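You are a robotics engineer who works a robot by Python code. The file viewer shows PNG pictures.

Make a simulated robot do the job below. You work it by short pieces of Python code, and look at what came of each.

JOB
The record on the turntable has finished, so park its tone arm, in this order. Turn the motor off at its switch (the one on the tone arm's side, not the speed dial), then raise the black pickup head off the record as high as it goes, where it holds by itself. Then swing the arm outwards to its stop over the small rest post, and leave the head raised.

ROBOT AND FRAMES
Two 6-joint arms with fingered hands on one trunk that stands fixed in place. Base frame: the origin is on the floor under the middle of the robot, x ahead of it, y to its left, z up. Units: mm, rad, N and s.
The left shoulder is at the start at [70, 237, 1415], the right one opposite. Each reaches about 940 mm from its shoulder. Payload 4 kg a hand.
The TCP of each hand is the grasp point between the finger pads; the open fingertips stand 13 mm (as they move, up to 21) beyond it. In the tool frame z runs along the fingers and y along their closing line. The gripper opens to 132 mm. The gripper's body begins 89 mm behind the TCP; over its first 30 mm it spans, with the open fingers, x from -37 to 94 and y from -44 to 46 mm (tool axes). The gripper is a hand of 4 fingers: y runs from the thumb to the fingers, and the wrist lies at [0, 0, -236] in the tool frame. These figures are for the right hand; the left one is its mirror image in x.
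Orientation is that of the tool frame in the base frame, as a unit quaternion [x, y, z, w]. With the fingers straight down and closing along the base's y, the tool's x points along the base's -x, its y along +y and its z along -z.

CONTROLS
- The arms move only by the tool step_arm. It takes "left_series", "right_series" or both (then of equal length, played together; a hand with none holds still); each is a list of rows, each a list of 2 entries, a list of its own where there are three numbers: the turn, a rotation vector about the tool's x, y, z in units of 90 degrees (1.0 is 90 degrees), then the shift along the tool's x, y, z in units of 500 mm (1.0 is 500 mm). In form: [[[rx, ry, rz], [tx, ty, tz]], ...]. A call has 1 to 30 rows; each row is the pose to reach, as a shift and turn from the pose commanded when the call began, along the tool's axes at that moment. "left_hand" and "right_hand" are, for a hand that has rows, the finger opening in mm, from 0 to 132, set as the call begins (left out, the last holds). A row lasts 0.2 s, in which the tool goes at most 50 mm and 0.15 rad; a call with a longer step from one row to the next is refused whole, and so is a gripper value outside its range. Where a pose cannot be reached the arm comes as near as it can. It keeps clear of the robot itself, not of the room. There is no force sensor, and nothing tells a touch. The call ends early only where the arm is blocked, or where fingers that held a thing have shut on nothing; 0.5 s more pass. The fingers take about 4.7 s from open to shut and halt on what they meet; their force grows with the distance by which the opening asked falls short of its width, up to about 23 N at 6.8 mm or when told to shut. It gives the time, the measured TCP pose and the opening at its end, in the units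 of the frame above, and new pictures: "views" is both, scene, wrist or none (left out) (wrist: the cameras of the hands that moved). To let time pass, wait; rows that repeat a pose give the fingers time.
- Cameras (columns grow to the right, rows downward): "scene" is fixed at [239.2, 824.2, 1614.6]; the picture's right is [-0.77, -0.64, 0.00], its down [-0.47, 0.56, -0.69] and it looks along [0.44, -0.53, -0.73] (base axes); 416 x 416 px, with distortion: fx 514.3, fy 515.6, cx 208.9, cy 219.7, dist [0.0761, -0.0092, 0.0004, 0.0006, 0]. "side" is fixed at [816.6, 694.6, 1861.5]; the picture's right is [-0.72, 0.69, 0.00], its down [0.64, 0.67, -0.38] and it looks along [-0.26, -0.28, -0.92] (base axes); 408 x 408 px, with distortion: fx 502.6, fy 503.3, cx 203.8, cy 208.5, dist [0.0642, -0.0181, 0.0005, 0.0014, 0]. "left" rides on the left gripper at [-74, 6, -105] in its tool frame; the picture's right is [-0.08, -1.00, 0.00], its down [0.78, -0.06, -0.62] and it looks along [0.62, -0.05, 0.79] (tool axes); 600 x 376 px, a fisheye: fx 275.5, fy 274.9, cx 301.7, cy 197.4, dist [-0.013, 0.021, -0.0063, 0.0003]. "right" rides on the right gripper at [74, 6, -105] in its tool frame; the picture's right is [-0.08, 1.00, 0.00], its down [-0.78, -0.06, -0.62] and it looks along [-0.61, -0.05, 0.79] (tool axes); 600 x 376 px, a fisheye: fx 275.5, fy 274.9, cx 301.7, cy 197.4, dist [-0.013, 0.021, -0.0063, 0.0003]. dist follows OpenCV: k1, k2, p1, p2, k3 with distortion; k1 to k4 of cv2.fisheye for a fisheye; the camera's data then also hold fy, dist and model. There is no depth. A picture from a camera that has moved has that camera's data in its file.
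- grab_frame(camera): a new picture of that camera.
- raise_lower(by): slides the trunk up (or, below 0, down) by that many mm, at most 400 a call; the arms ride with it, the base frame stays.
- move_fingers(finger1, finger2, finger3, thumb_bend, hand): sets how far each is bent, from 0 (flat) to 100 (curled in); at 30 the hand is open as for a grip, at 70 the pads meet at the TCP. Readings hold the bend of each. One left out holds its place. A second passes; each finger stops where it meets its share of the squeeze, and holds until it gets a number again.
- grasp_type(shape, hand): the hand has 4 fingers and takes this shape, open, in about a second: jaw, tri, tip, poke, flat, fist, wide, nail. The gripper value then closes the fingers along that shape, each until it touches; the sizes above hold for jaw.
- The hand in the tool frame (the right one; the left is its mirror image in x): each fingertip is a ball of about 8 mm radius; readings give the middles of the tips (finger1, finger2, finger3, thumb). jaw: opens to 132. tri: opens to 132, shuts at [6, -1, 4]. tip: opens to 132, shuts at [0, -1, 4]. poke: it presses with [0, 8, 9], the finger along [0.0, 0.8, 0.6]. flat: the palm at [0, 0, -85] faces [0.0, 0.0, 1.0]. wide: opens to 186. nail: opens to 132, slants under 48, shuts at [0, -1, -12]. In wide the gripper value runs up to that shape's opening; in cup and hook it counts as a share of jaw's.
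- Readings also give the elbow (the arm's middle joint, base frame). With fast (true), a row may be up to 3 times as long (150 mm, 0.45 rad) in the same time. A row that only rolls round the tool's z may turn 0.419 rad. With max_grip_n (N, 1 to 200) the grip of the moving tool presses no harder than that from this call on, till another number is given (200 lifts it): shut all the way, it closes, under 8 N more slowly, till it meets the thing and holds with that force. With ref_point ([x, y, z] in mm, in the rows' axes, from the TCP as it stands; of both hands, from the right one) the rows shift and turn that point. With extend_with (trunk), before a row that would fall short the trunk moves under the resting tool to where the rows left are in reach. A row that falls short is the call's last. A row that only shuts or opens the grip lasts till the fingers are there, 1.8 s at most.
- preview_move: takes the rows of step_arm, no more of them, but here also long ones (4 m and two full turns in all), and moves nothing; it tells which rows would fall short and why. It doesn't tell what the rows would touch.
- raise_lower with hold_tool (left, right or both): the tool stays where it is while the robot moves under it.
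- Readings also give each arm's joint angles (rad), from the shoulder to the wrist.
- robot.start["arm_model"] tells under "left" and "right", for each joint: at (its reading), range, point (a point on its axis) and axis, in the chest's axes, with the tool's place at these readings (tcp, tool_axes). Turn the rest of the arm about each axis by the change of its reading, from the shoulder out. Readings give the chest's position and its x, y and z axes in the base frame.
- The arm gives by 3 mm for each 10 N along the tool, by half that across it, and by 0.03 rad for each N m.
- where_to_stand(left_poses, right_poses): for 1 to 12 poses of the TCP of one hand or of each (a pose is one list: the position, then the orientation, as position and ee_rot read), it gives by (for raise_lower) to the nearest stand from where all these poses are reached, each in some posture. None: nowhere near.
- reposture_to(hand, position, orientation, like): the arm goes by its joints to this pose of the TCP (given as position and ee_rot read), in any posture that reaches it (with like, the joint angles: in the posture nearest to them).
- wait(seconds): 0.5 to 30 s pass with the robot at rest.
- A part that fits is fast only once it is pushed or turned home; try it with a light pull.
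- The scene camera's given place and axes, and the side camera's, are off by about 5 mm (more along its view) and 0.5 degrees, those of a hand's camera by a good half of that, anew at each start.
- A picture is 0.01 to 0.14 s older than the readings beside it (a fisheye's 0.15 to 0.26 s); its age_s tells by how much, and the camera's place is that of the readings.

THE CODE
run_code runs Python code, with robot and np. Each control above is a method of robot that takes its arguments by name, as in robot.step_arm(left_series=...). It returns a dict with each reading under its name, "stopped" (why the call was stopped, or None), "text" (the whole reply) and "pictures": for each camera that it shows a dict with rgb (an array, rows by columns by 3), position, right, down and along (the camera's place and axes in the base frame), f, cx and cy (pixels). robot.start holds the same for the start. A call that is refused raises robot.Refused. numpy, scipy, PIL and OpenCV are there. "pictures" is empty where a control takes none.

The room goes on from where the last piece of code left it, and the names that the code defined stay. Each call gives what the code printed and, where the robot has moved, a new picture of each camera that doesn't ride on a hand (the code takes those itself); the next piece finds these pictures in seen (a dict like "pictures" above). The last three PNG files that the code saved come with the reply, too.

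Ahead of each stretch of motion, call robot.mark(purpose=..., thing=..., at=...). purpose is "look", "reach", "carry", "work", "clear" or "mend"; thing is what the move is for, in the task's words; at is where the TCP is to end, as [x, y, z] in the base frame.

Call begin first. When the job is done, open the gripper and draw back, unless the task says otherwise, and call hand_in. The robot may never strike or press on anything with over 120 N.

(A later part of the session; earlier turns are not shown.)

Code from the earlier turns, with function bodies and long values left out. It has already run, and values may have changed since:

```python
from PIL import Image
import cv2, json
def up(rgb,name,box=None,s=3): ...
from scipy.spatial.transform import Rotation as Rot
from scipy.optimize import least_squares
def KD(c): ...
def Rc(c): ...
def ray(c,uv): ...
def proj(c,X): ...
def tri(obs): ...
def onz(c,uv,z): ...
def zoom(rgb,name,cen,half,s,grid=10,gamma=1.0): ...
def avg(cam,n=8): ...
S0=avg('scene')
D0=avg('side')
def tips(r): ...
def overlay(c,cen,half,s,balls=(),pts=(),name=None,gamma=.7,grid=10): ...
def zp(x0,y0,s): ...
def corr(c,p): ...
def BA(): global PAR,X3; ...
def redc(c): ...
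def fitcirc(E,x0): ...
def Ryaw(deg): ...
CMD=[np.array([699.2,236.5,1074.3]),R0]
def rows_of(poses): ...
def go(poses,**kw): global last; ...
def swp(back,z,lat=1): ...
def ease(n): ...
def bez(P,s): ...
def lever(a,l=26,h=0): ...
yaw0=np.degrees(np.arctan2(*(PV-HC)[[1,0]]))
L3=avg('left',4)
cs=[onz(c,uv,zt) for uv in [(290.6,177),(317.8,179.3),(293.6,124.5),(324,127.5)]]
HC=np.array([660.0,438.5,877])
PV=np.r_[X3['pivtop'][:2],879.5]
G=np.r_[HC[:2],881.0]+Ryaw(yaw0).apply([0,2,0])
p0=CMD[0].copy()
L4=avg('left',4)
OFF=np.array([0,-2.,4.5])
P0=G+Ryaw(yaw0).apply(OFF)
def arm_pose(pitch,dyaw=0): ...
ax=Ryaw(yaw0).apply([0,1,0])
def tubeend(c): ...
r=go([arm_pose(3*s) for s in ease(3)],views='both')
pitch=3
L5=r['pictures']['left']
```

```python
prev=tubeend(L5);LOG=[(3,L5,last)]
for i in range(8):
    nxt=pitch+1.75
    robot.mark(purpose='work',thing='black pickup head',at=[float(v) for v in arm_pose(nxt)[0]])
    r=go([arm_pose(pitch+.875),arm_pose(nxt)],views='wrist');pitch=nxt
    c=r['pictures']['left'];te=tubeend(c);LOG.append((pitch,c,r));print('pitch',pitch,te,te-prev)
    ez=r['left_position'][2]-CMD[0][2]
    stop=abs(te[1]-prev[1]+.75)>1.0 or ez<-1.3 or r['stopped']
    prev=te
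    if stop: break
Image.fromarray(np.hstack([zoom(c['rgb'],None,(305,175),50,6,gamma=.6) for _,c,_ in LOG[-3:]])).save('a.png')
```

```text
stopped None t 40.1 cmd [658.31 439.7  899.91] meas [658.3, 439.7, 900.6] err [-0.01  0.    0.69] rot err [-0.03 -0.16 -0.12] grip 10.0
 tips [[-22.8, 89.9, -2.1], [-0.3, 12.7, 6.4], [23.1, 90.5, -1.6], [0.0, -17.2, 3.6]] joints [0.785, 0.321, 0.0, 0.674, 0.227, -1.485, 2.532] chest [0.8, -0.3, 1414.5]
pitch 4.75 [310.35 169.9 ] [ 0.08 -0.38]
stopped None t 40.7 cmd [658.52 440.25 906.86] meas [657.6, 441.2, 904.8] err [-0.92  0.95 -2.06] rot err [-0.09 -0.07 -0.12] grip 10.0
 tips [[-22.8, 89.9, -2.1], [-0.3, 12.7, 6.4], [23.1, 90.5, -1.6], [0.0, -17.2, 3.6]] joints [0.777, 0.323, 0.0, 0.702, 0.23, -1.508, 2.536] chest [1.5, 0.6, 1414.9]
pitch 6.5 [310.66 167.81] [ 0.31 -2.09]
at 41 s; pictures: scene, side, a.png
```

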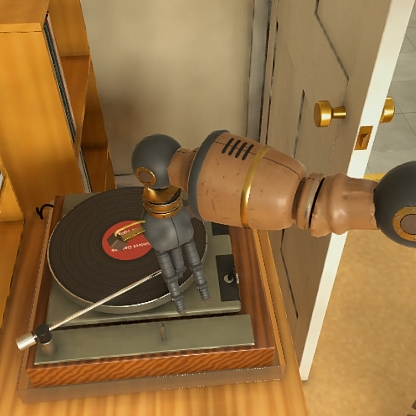

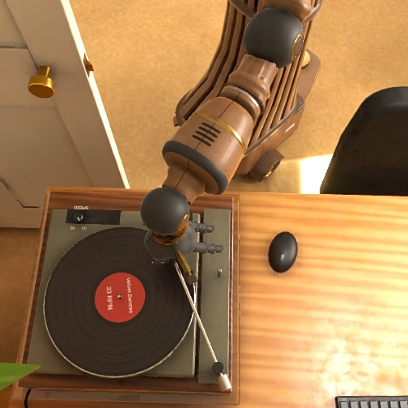

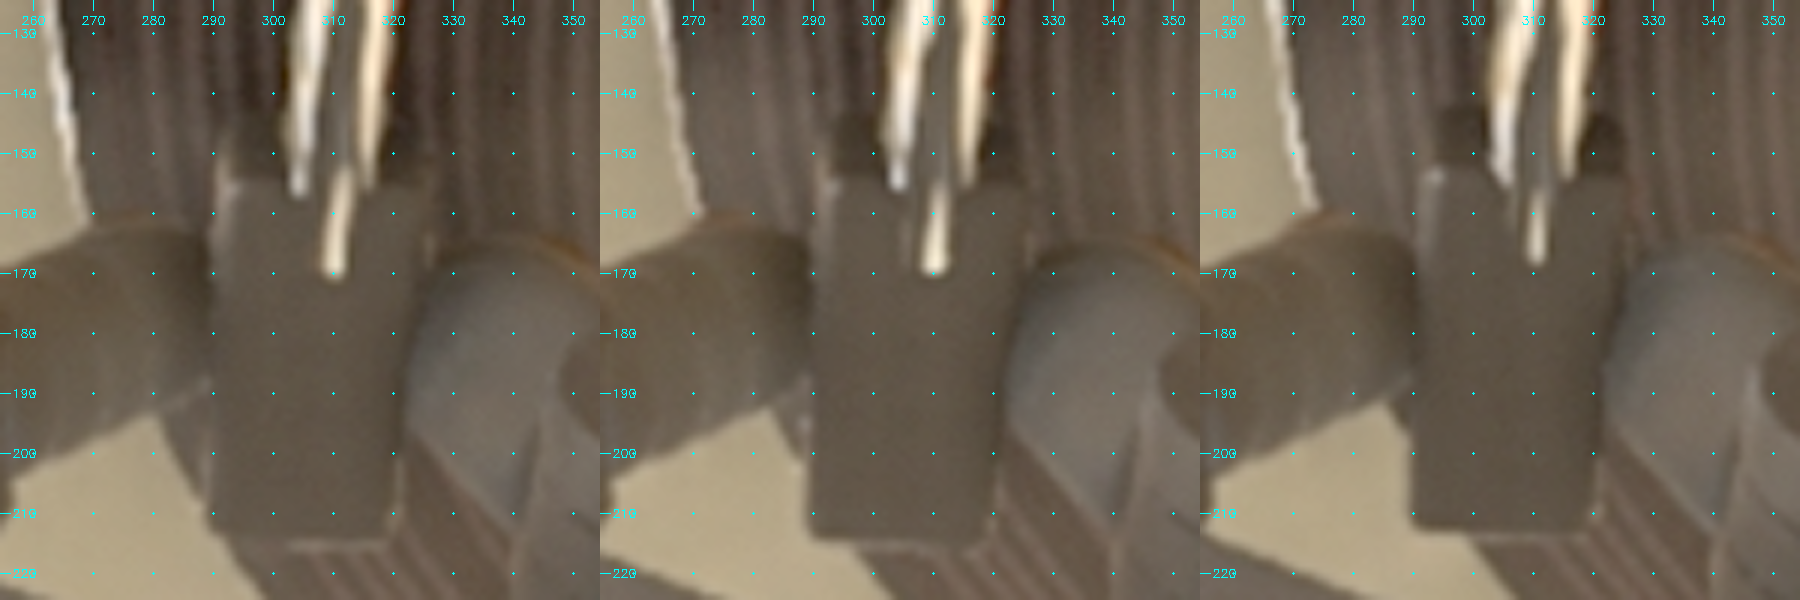

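```python
L6=avg('left',4);S6=avg('scene',4);D6=avg('side',4)
print(tubeend(L6),L6['position'],[c['position'] for _,c,_ in LOG],L4['position'])
def head_pts(pitch,dyaw=0):
    P=np.array(cs+[X3['tubeend']])
    return PV+(Rot.from_euler('z',dyaw,degrees=True)*Rot.from_rotvec(ax*np.radians(pitch))).apply(P-PV)
for nm,c in [(0,L4)]+[(p,c) for p,c,_ in LOG]+[('now',L6)]:
    cc=corr(c,PAR['L']);aa=np.arange(-2,9,.02)
    v=np.array([proj(cc,head_pts(a)[-1])[0,1] for a in aa]);print(nm,aa[np.argmin(abs(v-tubeend(c)[1]))])
# height of the camera from the picture itself: scale of the red label
def labarea(c):
    a=c['rgb'].astype(float)[40:240,420:590]; m=((a[...,0]>170)&(a[...,0]>1.6*a[...,1])&(a[...,2]>0.5*a[...,1])).astype(np.uint8)
    k=max(cv2.findContours(m,cv2.RETR_EXTERNAL,cv2.CHAIN_APPROX_NONE)[0],key=cv2.contourArea);M=cv2.moments(k);return M['m10']/M['m00']+420,M['m01']/M['m00']+40
for nm,c in [('hover',L3),(0,L4)]+[(p,c) for p,c,_ in LOG]+[('now',L6)]: print(nm,np.array(labarea(c)),c['position'][2])
Image.fromarray(np.hstack([zoom(c['rgb'],None,(305,175),50,7,gamma=.6) for c in (L4,L6)])).save('a.png')
Image.fromarray(np.hstack([zoom(c['rgb'],None,(90,305),80,5,gamma=.7,grid=20) for c in (S0,S6)])).save('b.png')
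```

```text
[310.66 167.82] [ 680.   512.1 1010.9] [array([679.4, 512. , 996.5]), array([ 679.6,  512.5, 1006.7]), array([ 680. ,  512.1, 1010.9])] [679.3 511.4 986. ]
0 -0.11999999999999833
3 2.140000000000004
4.75 4.920000000000006
6.5 6.040000000000006
now 6.060000000000008
hover [482.99 118.6 ] 1020.5
0 [508.78 139.53] 986.0
3 [498.29 131.38] 996.5
4.75 [493.82 128.29] 1006.7
6.5 [492.22 126.49] 1010.9
now [492.16 126.56] 1010.9
at 41 s; pictures: a.png, b.png
```

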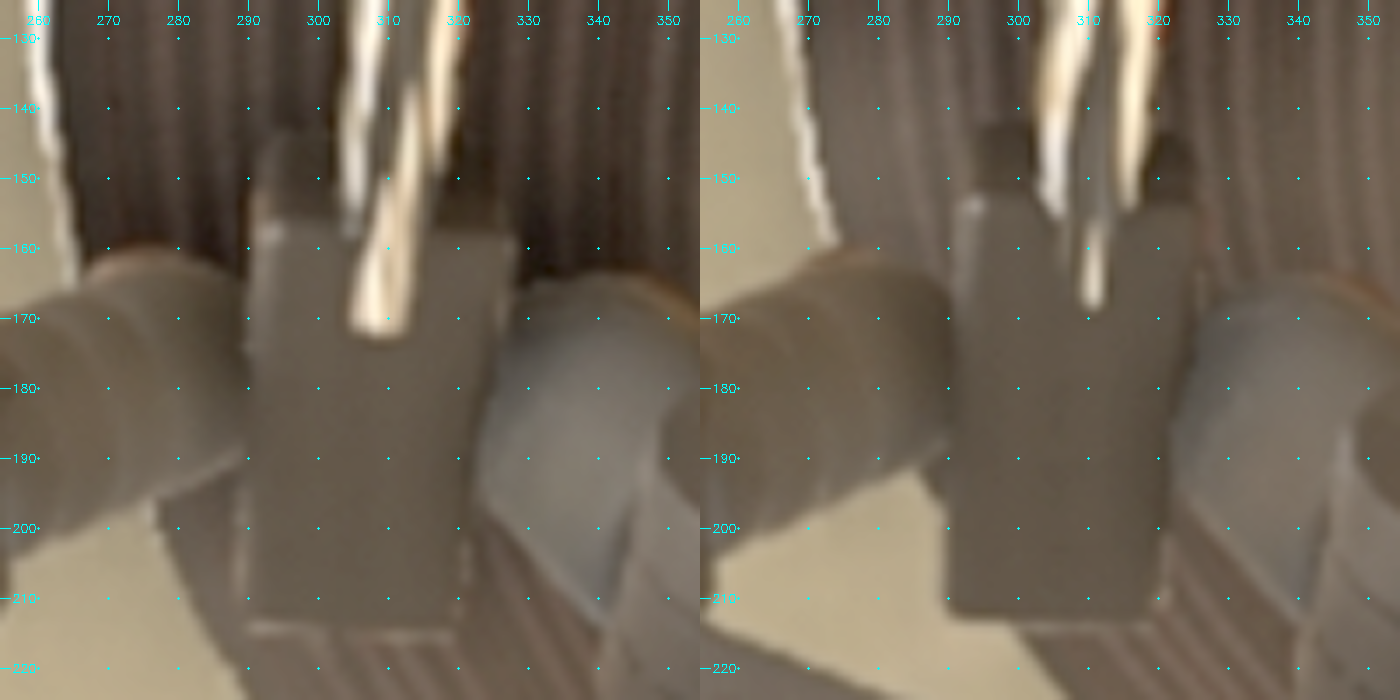

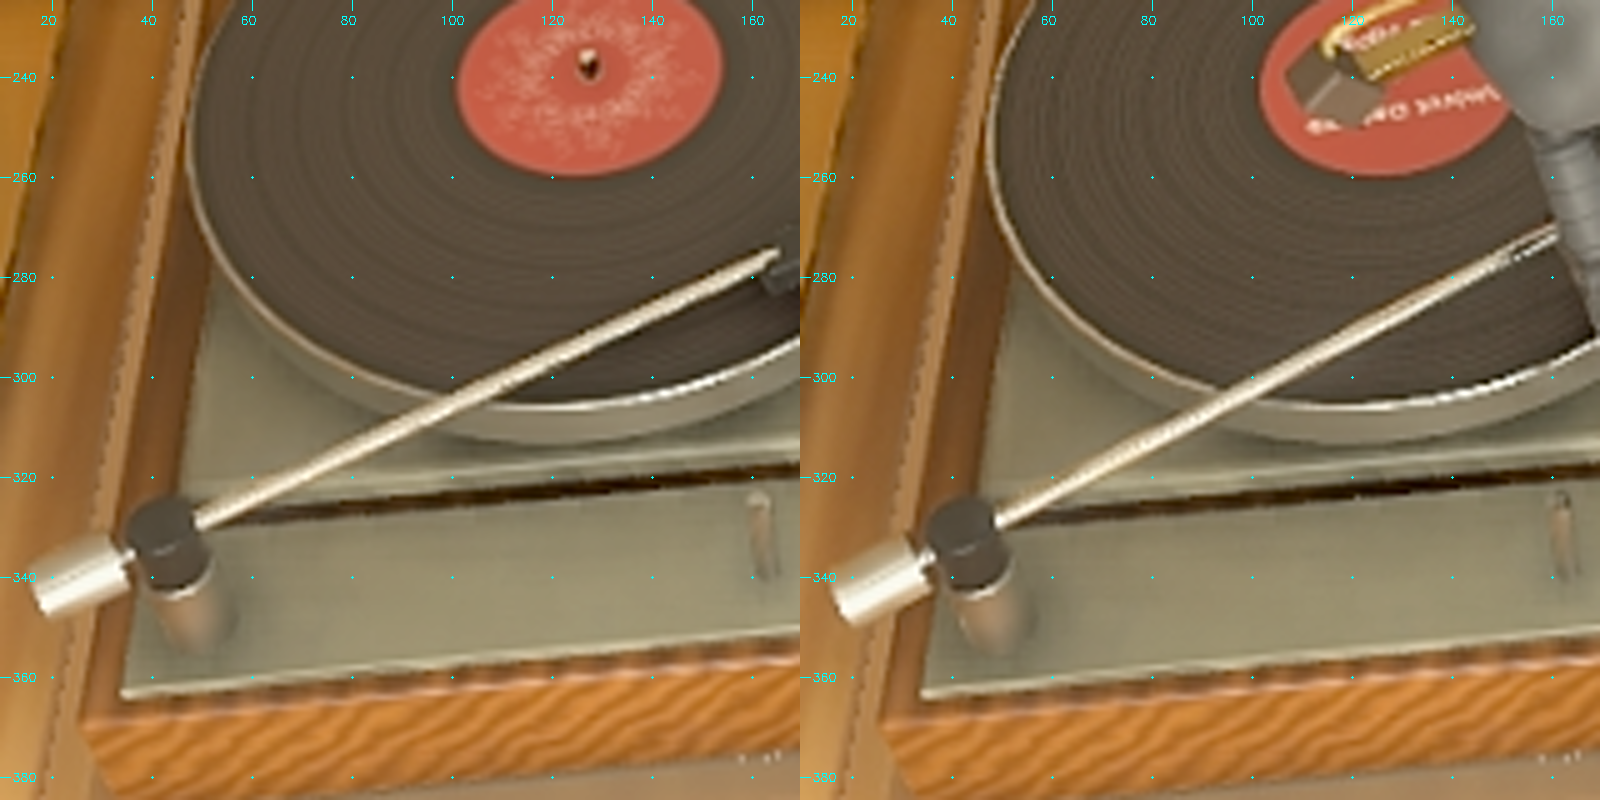

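```python
print('post azimuth',np.degrees(np.arctan2(*(PV-X3['posttop'])[[1,0]]))-yaw0)
robot.mark(purpose='work',thing='tone arm',at=[float(v) for v in arm_pose(5.9,-25)[0]])
n=12
poses=[arm_pose(6.5-0.6*min(1,(i+1)/3),-23.3*s) for i,s in enumerate(ease(n))]
r=go(poses,views='both');dy=-23.3
L7=avg('left',3);print(tubeend(L7))
up(L7['rgb'],'a.png',None,2)
Image.fromarray(np.hstack([zoom(c['rgb'],None,(305,175),50,7,gamma=.6) for c in (L6,L7)])).save('b.png')
```

```text
post azimuth -25.154982329229142
stopped None t 43.4 cmd [581.01 489.42 904.48] meas [579.8, 489.9, 905.4] err [-1.21  0.48  0.92] rot err [0.06 0.15 0.11] grip 10.0
 tips [[-22.8, 89.9, -2.1], [-0.3, 12.7, 6.4], [23.1, 90.5, -1.6], [0.0, -17.2, 3.6]] joints [0.499, 0.48, 0.0, 1.079, 0.419, -1.627, 2.161] chest [0.3, -0.4, 1414.8]
[304.97 153.07]
at 43 s; pictures: scene, side, a.png, b.png
```

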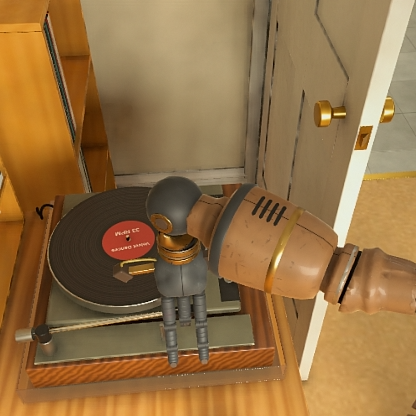

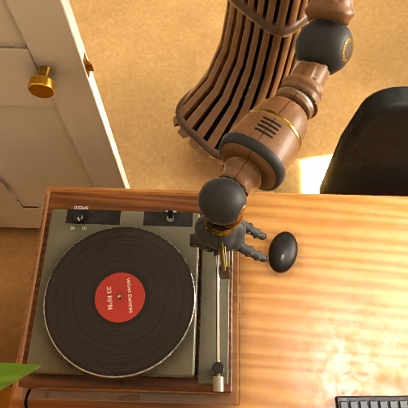

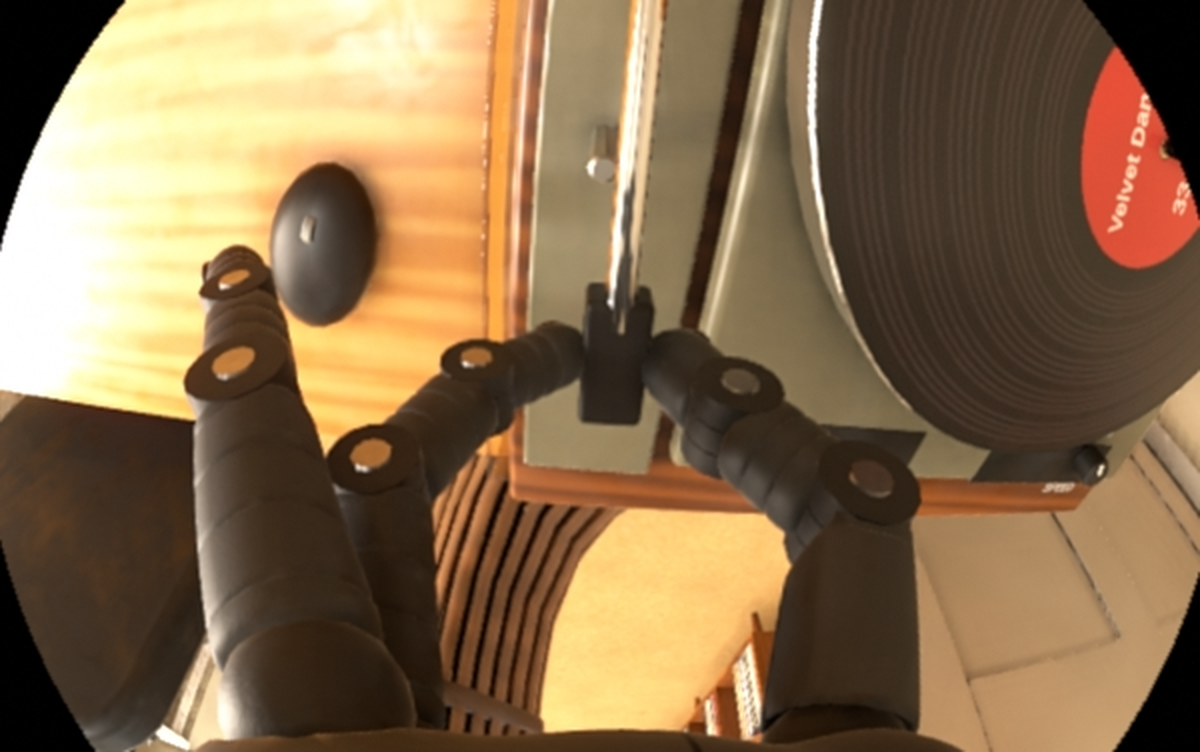

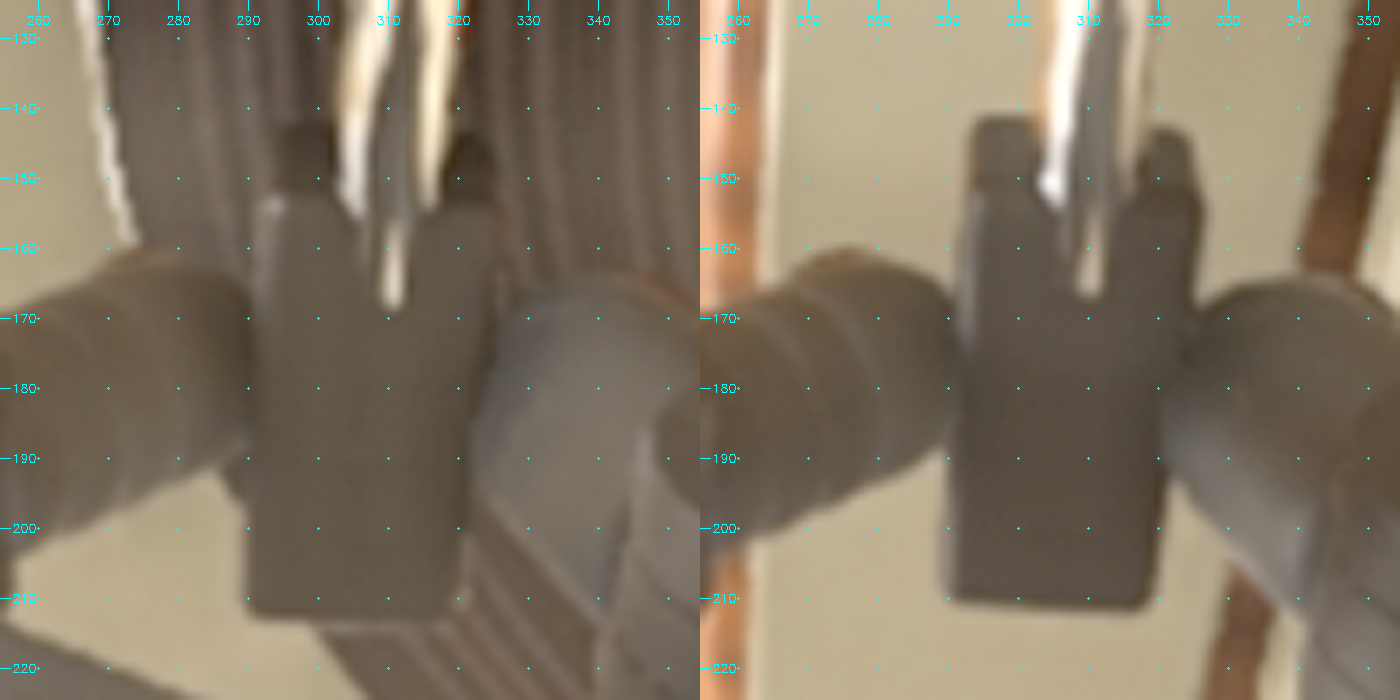

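```python
robot.mark(purpose='work',thing='tone arm',at=[float(v) for v in arm_pose(5.9,-25.6)[0]])
r=go([arm_pose(5.9,dy+(-25.6-dy)*s) for s in ease(4)],views='both');dy=-25.6
L8=avg('left',3)
print('lateral err',(np.array(r['left_position'])-CMD[0])@CMD[1].apply([0,1,0]))
Image.fromarray(np.hstack([zoom(c['rgb'],None,(305,145),95,4,gamma=.7) for c in (L7,L8)])).save('b.png')
```

```text
stopped None t 44.5 cmd [574.6  495.91 904.48] meas [575.9, 494.7, 905.2] err [ 1.3  -1.21  0.72] rot err [-0.09  0.21  0.05] grip 9.7
 tips [[-22.8, 89.9, -2.1], [-0.3, 12.7, 6.4], [23.1, 90.5, -1.6], [0.1, -17.7, 3.6]] joints [0.483, 0.497, 0.0, 1.094, 0.44, -1.63, 2.119] chest [1.5, -0.8, 1414.5]
lateral err -1.7760383935641142
at 45 s; pictures: scene, side, b.png
```

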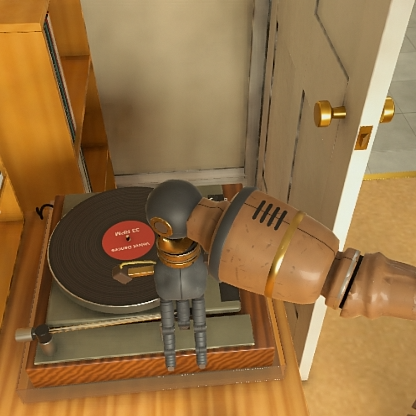

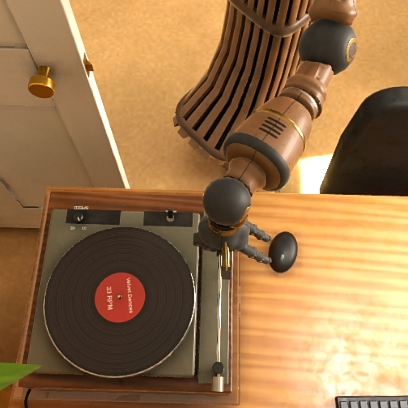

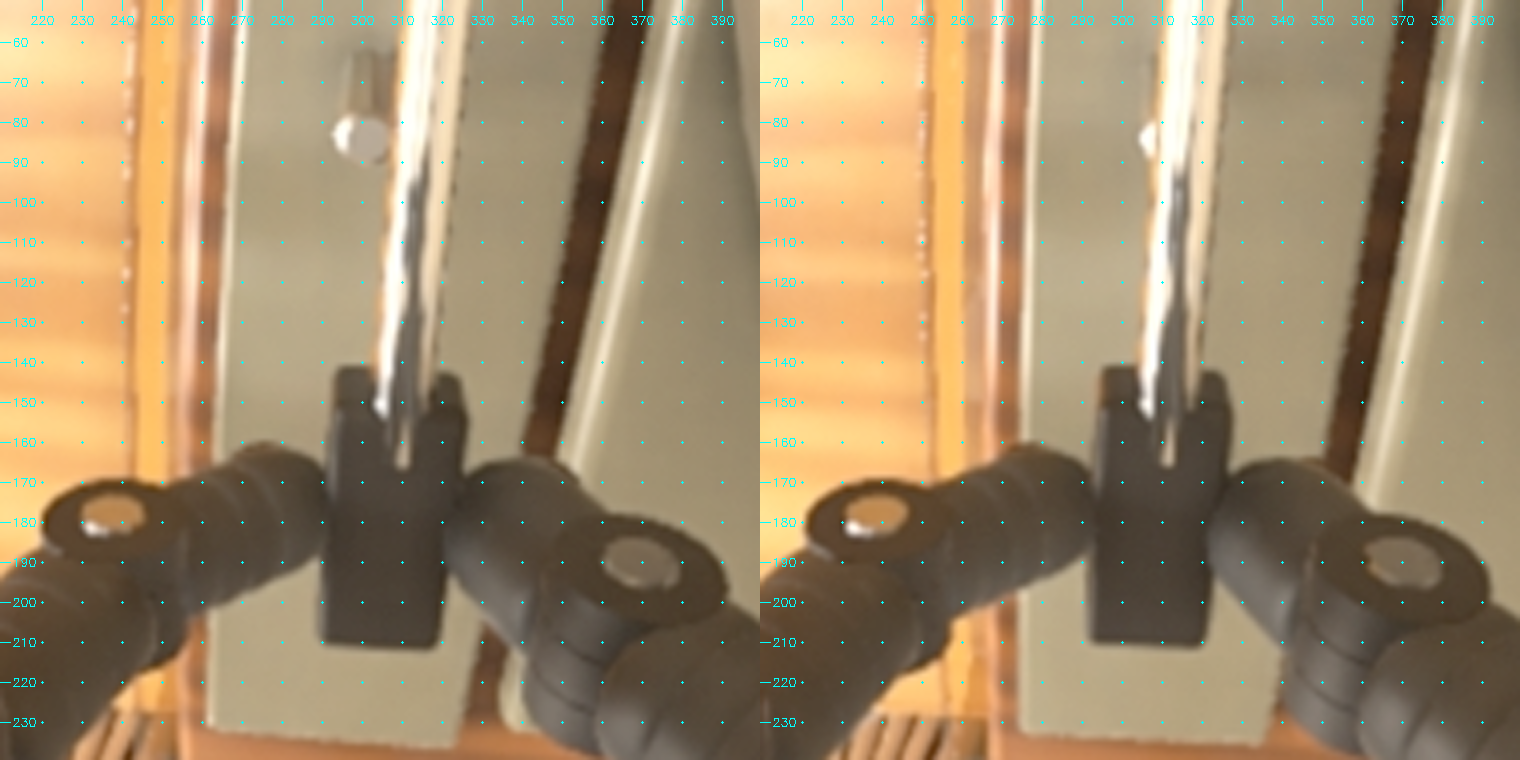

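```python
END=CMD[0]+np.array([-35,-45,115.])
robot.mark(purpose='clear',thing='black pickup head',at=[float(v) for v in END])
r=go([(CMD[0].copy(),CMD[1])],left_hand=34,views='both')
L9=avg('left',4)
Image.fromarray(np.hstack([zoom(c['rgb'],None,(305,145),95,4,gamma=.7) for c in (L8,L9)])).save('b.png')
Image.fromarray(np.hstack([zoom(c['rgb'],None,(305,175),50,7,gamma=.6) for c in (L8,L9)])).save('a.png')
```

```text
stopped None t 45.8 cmd [574.6  495.91 904.48] meas [573.4, 496.3, 906.1] err [-1.2   0.39  1.62] rot err [0.02 0.26 0.05] grip 33.1
 tips [[-22.8, 98.9, -8.7], [0.0, 24.4, 6.2], [23.0, 98.8, -8.5], [-0.1, -26.9, 4.3]] joints [0.483, 0.499, 0.0, 1.096, 0.44, -1.632, 2.119] chest [-0.7, -1.0, 1415.5]
at 46 s; pictures: scene, side, b.png, a.png
```

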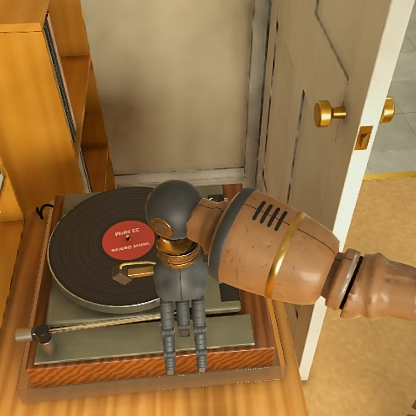

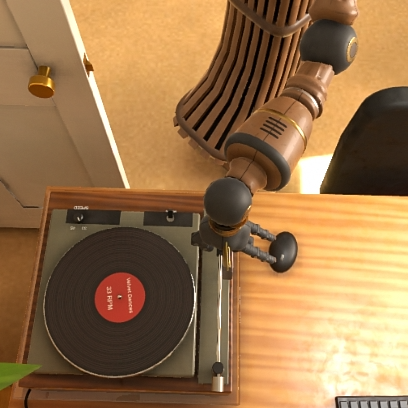

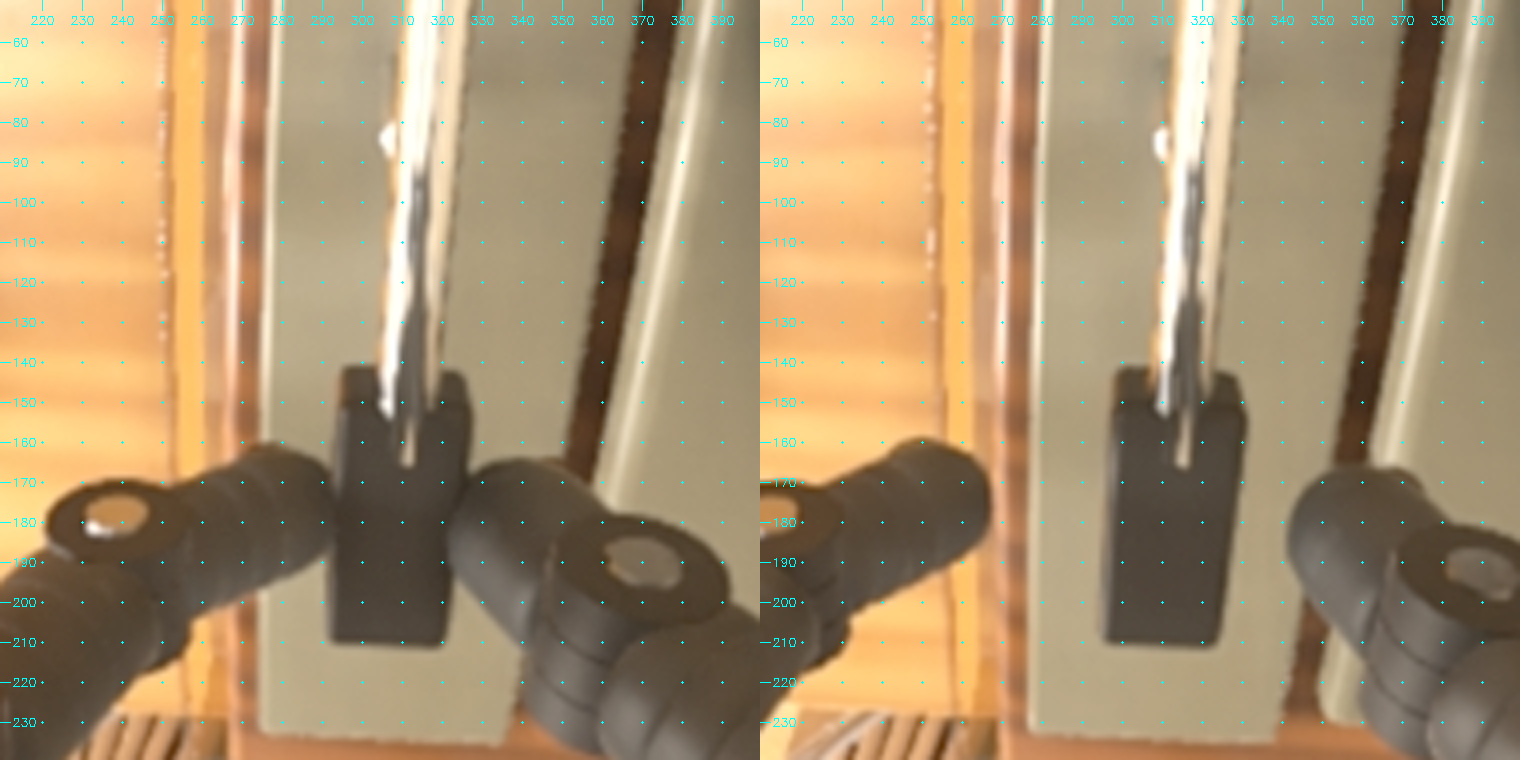

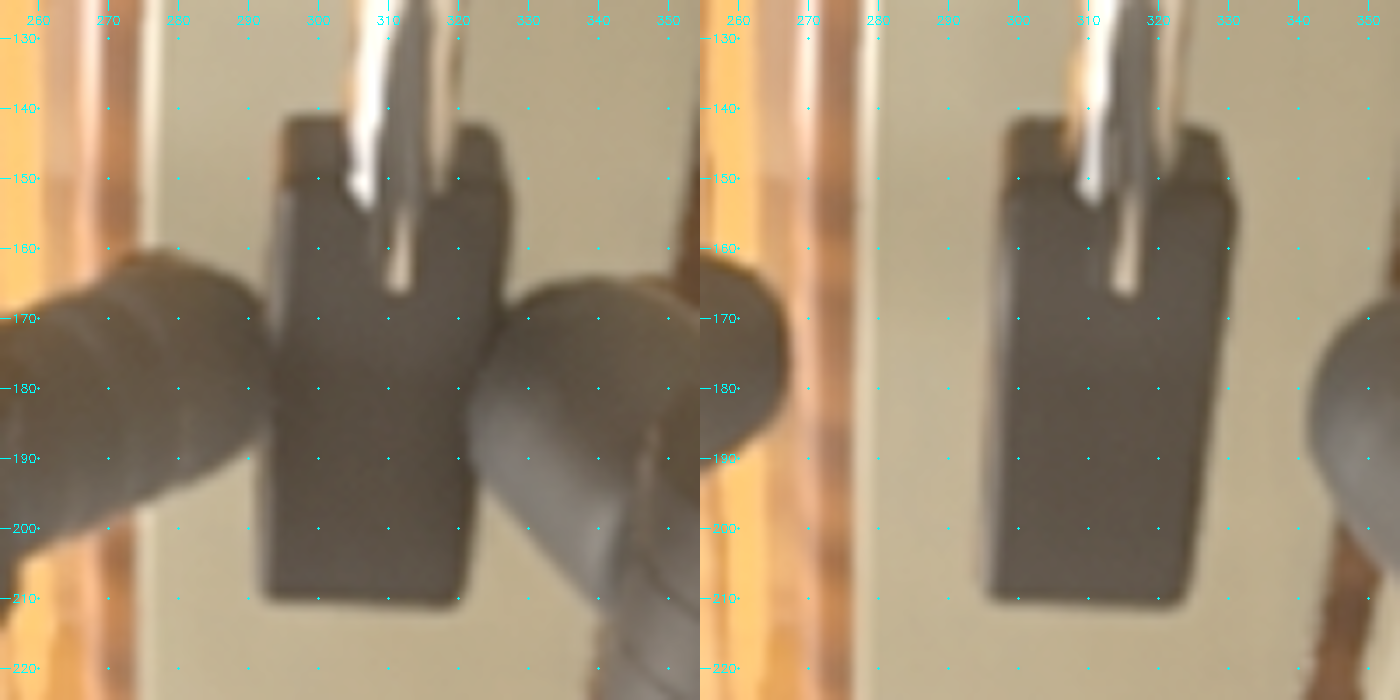

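```python
S9=avg('scene',6);D9=avg('side',6)
from scipy.ndimage import map_coordinates
# camera motion between hand pictures, from tracked fixed points with known places
def relpose(ca,cb,P):
    A=corr(ca,PAR['L']);uv=proj(A,P).astype(np.float32)
    ga,gb=[cv2.cvtColor(c['rgb'],cv2.COLOR_RGB2GRAY) for c in (ca,cb)]
    q,ok,_=cv2.calcOpticalFlowPyrLK(ga,gb,uv.reshape(-1,1,2),None,winSize=(13,13),maxLevel=1);q=q.reshape(-1,2)
    def f(x):
        d=dict(A);d['position']=A['position']+x[:3];d=corr(d,np.r_[0,0,0,x[3:]])
        return np.r_[((proj(d,P)-q)/.25).ravel(),x[3:]/.001]
    s=least_squares(f,np.zeros(6),loss='soft_l1',x_scale=[1,1,1,.001,.001,.001]);return s.x[:3],np.degrees(s.x[3:]),np.abs(s.fun).max()
c5=corr(L5,PAR['L'])
Pf=np.array([X3[n] for n in('posttop','spindle','swbase','sw_is','sw_os','sp_on')]+[onz(c5,uv,865.5) for uv in[(458,175),(515,82),(510,175),(540,125)]])
print('0->3',relpose(L4,L5,Pf));print('3->4.75',relpose(L5,LOG[1][1],Pf));print('4.75->6.5',relpose(LOG[1][1],L6,Pf))
u0=(np.r_[HC[:2],879.5]-PV);u0/=np.linalg.norm(u0)
def tube(p,y,rs): return PV+np.outer(rs,(Rot.from_euler('z',y,degrees=True)*Rot.from_rotvec(ax*np.radians(p))).apply(u0))
rs=np.arange(20,200,20)
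a=np.vstack([np.hstack([overlay(corr(c,PAR['S']),cen,35,8,pts=tube(p,y,rs)) for c,cen,p,y in[(S0,(130,290),0,0),(S6,(130,290),5.6,0),(S9,(130,320),5.6,-25)]]),
np.hstack([overlay(corr(c,PAR['D']),cen,35,8,pts=tube(p,y,rs)) for c,cen,p,y in[(D0,(195,300),0,0),(D6,(195,300),5.6,0),(D9,(215,300),5.6,-25)]])])
Image.fromarray(a).save('a.png')
for nm,c,v,y in[('top stop',L6,167.8,0),('now',L9,166.2,-25)]:
    cc=corr(c,PAR['L']);aa=np.arange(-2,9,.02)
    vv=np.array([proj(cc,head_pts(a,y)[-1])[0,1] for a in aa]);print(nm,aa[np.argmin(abs(vv-v))])
```

```text
0->3 (array([ 0.25,  0.11, 11.68]), array([ 0.02, -0.05,  0.04]), np.float64(235.163895299283))
3->4.75 (array([0.17, 0.52, 5.25]), array([ 0.12,  0.01, -0.01]), np.float64(2.1345939319148326))
4.75->6.5 (array([-0.79,  0.28,  3.51]), array([0.03, 0.  , 0.06]), np.float64(2.313625069240743))
top stop 6.040000000000006
now 5.9000000000000075
at 46 s; pictures: a.png
```

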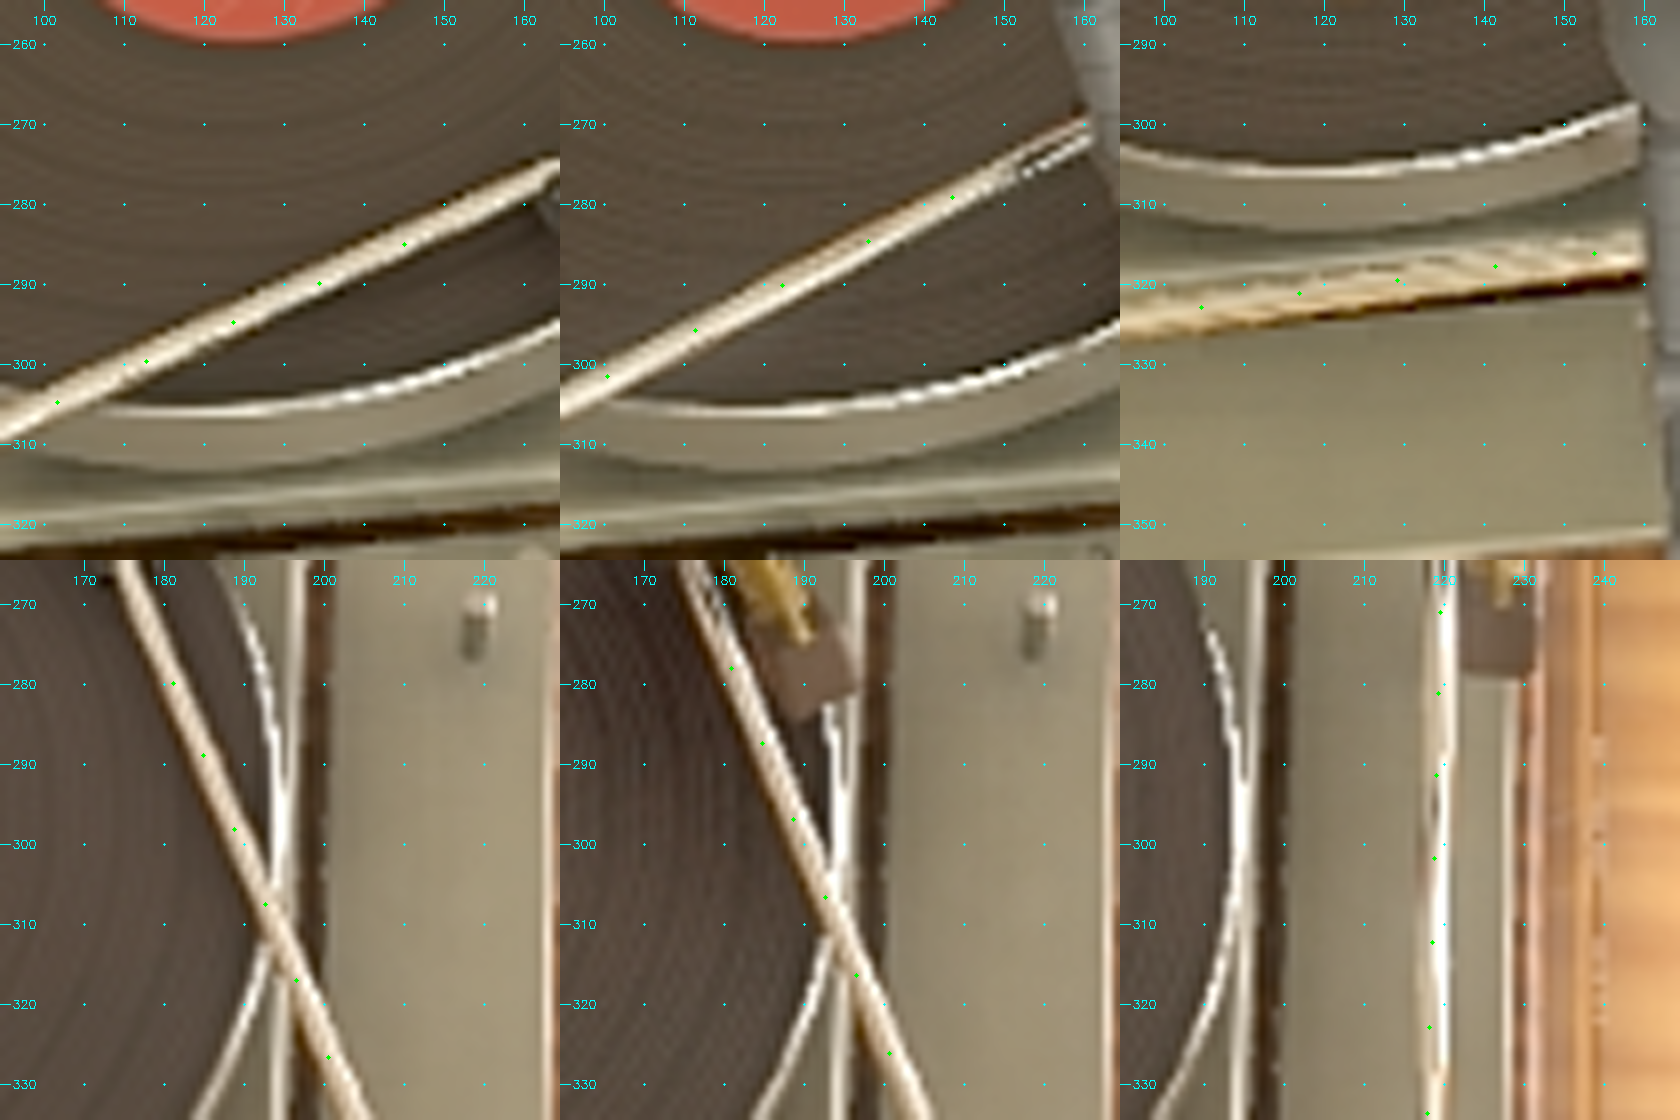

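```python
p0=CMD[0].copy();Rn=CMD[1]
END=p0+np.array([-30,-60,135.])
poses=[(bez([p0,p0+[0,0,80],END],s),Rn) for s in ease(10)]
pv=robot.preview_move(left_series=rows_of(poses))['text'];print(pv)
if 'every row is in reach' in pv:
    robot.mark(purpose='clear',thing='black pickup head',at=[float(v) for v in END])
    r=go(poses,left_hand=132,max_grip_n=200,views='both')
```

```text
every row is in reach
left fingertips at the last pose, as now bent (base frame): [[492.0, 523.0, 1049.0], [527.0, 454.0, 1034.0], [459.0, 491.0, 1049.0], [563.0, 417.0, 1036.0]]
stopped None t 48.2 cmd [ 544.6   435.91 1039.48] meas [544.1, 437.9, 1036.6] err [-0.5   1.99 -2.88] rot err [-0.3  -0.49  0.05] grip 130.3
 tips [[-23.1, 102.3, -11.7], [-0.4, 74.2, 5.3], [23.5, 102.2, -11.7], [0.2, -76.3, 3.2]] joints [0.421, 0.559, 0.0, 1.6, 0.569, -2.009, 2.36] chest [-0.8, -0.8, 1415.5]
at 48 s; pictures: scene, side
```

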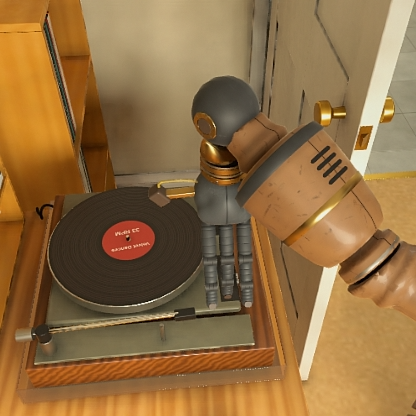

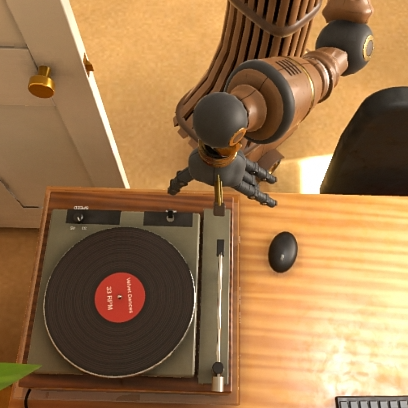

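```python
La=avg('left',3)
robot.wait(seconds=2)
Lb=avg('left',3);Sf=avg('scene',5);Df=avg('side',5)
up(Lb['rgb'],'a.png',None,2)
hp=head_pts(5.7,-25.1)
Image.fromarray(np.vstack([np.hstack([overlay(corr(Sf,PAR['S']),(178,320),25,12,pts=hp),overlay(corr(Df,PAR['D']),(218,255),25,12,pts=hp)]),
 np.hstack([overlay(corr(c,PAR['L']),tuple(proj(corr(c,PAR['L']),hp).mean(0).astype(int)),50,6,pts=hp) for c in (La,Lb)])])).save('b.png')
Image.fromarray(np.hstack([cv2.resize(np.clip(np.abs(a['rgb'].astype(int)-b['rgb'])*3,0,255).astype(np.uint8),(700,700)) for a,b in((S0,Sf),(D0,Df))])).save('c.png')
```

```text
at 50 s; pictures: scene, side, a.png, b.png, c.png
```

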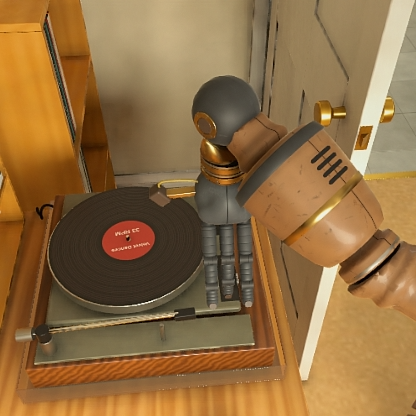

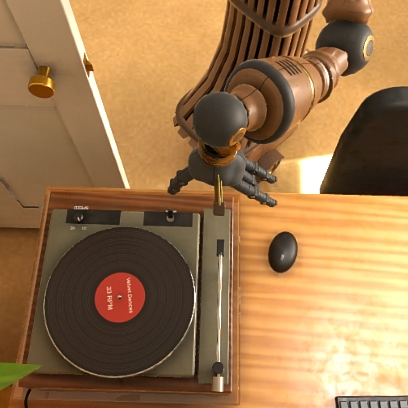

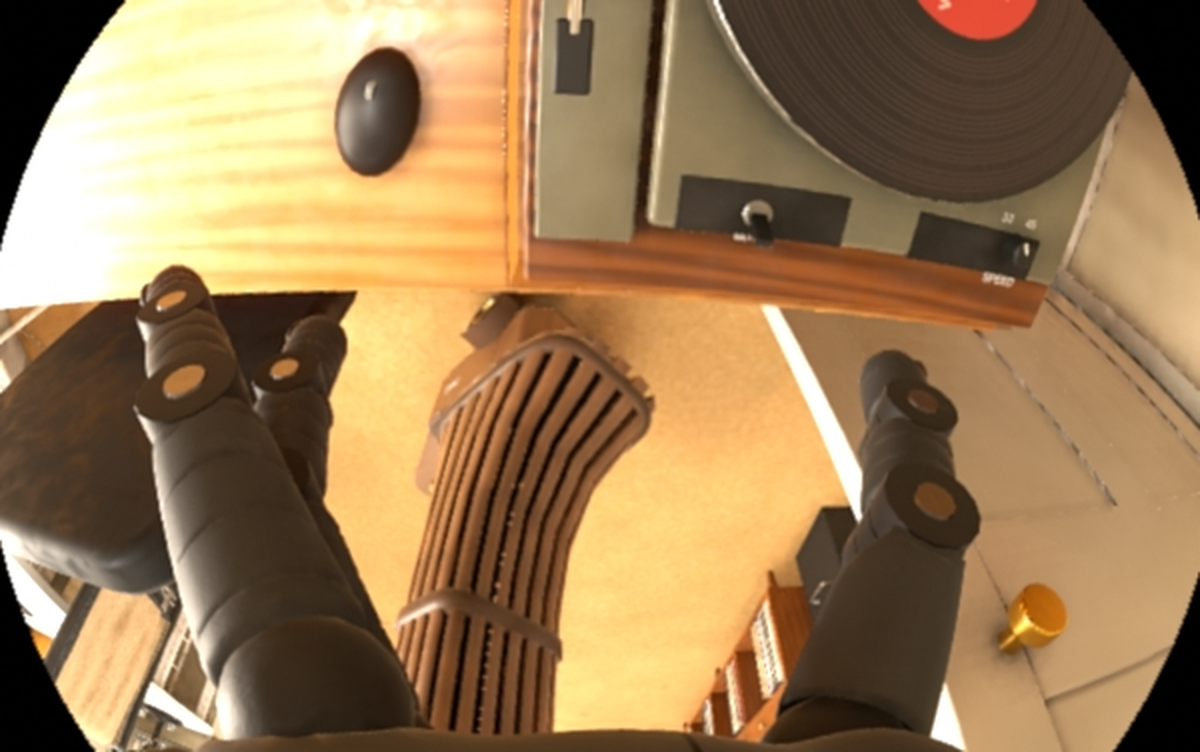

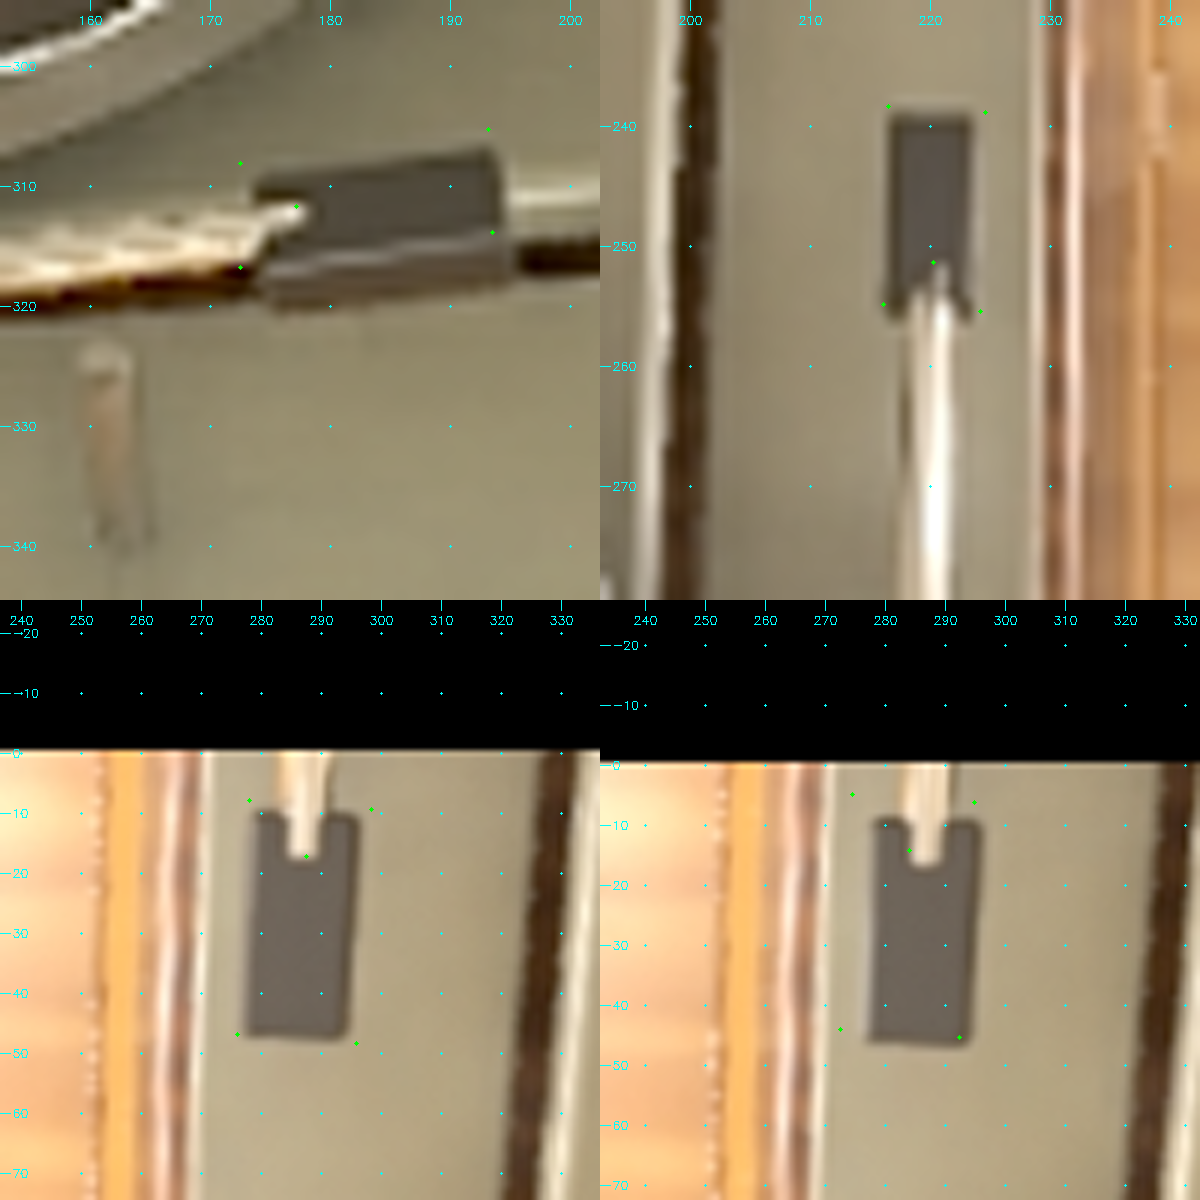

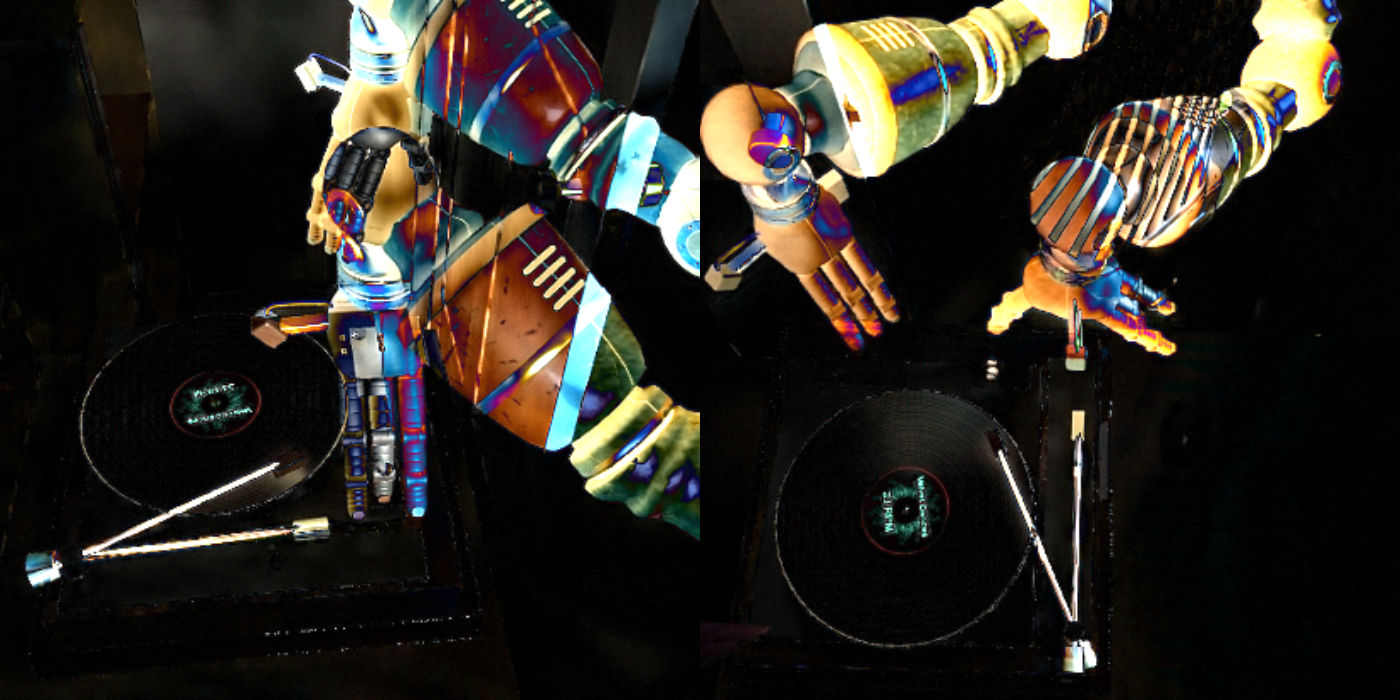

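Request:
hand_in()

```text
Handed in.
```

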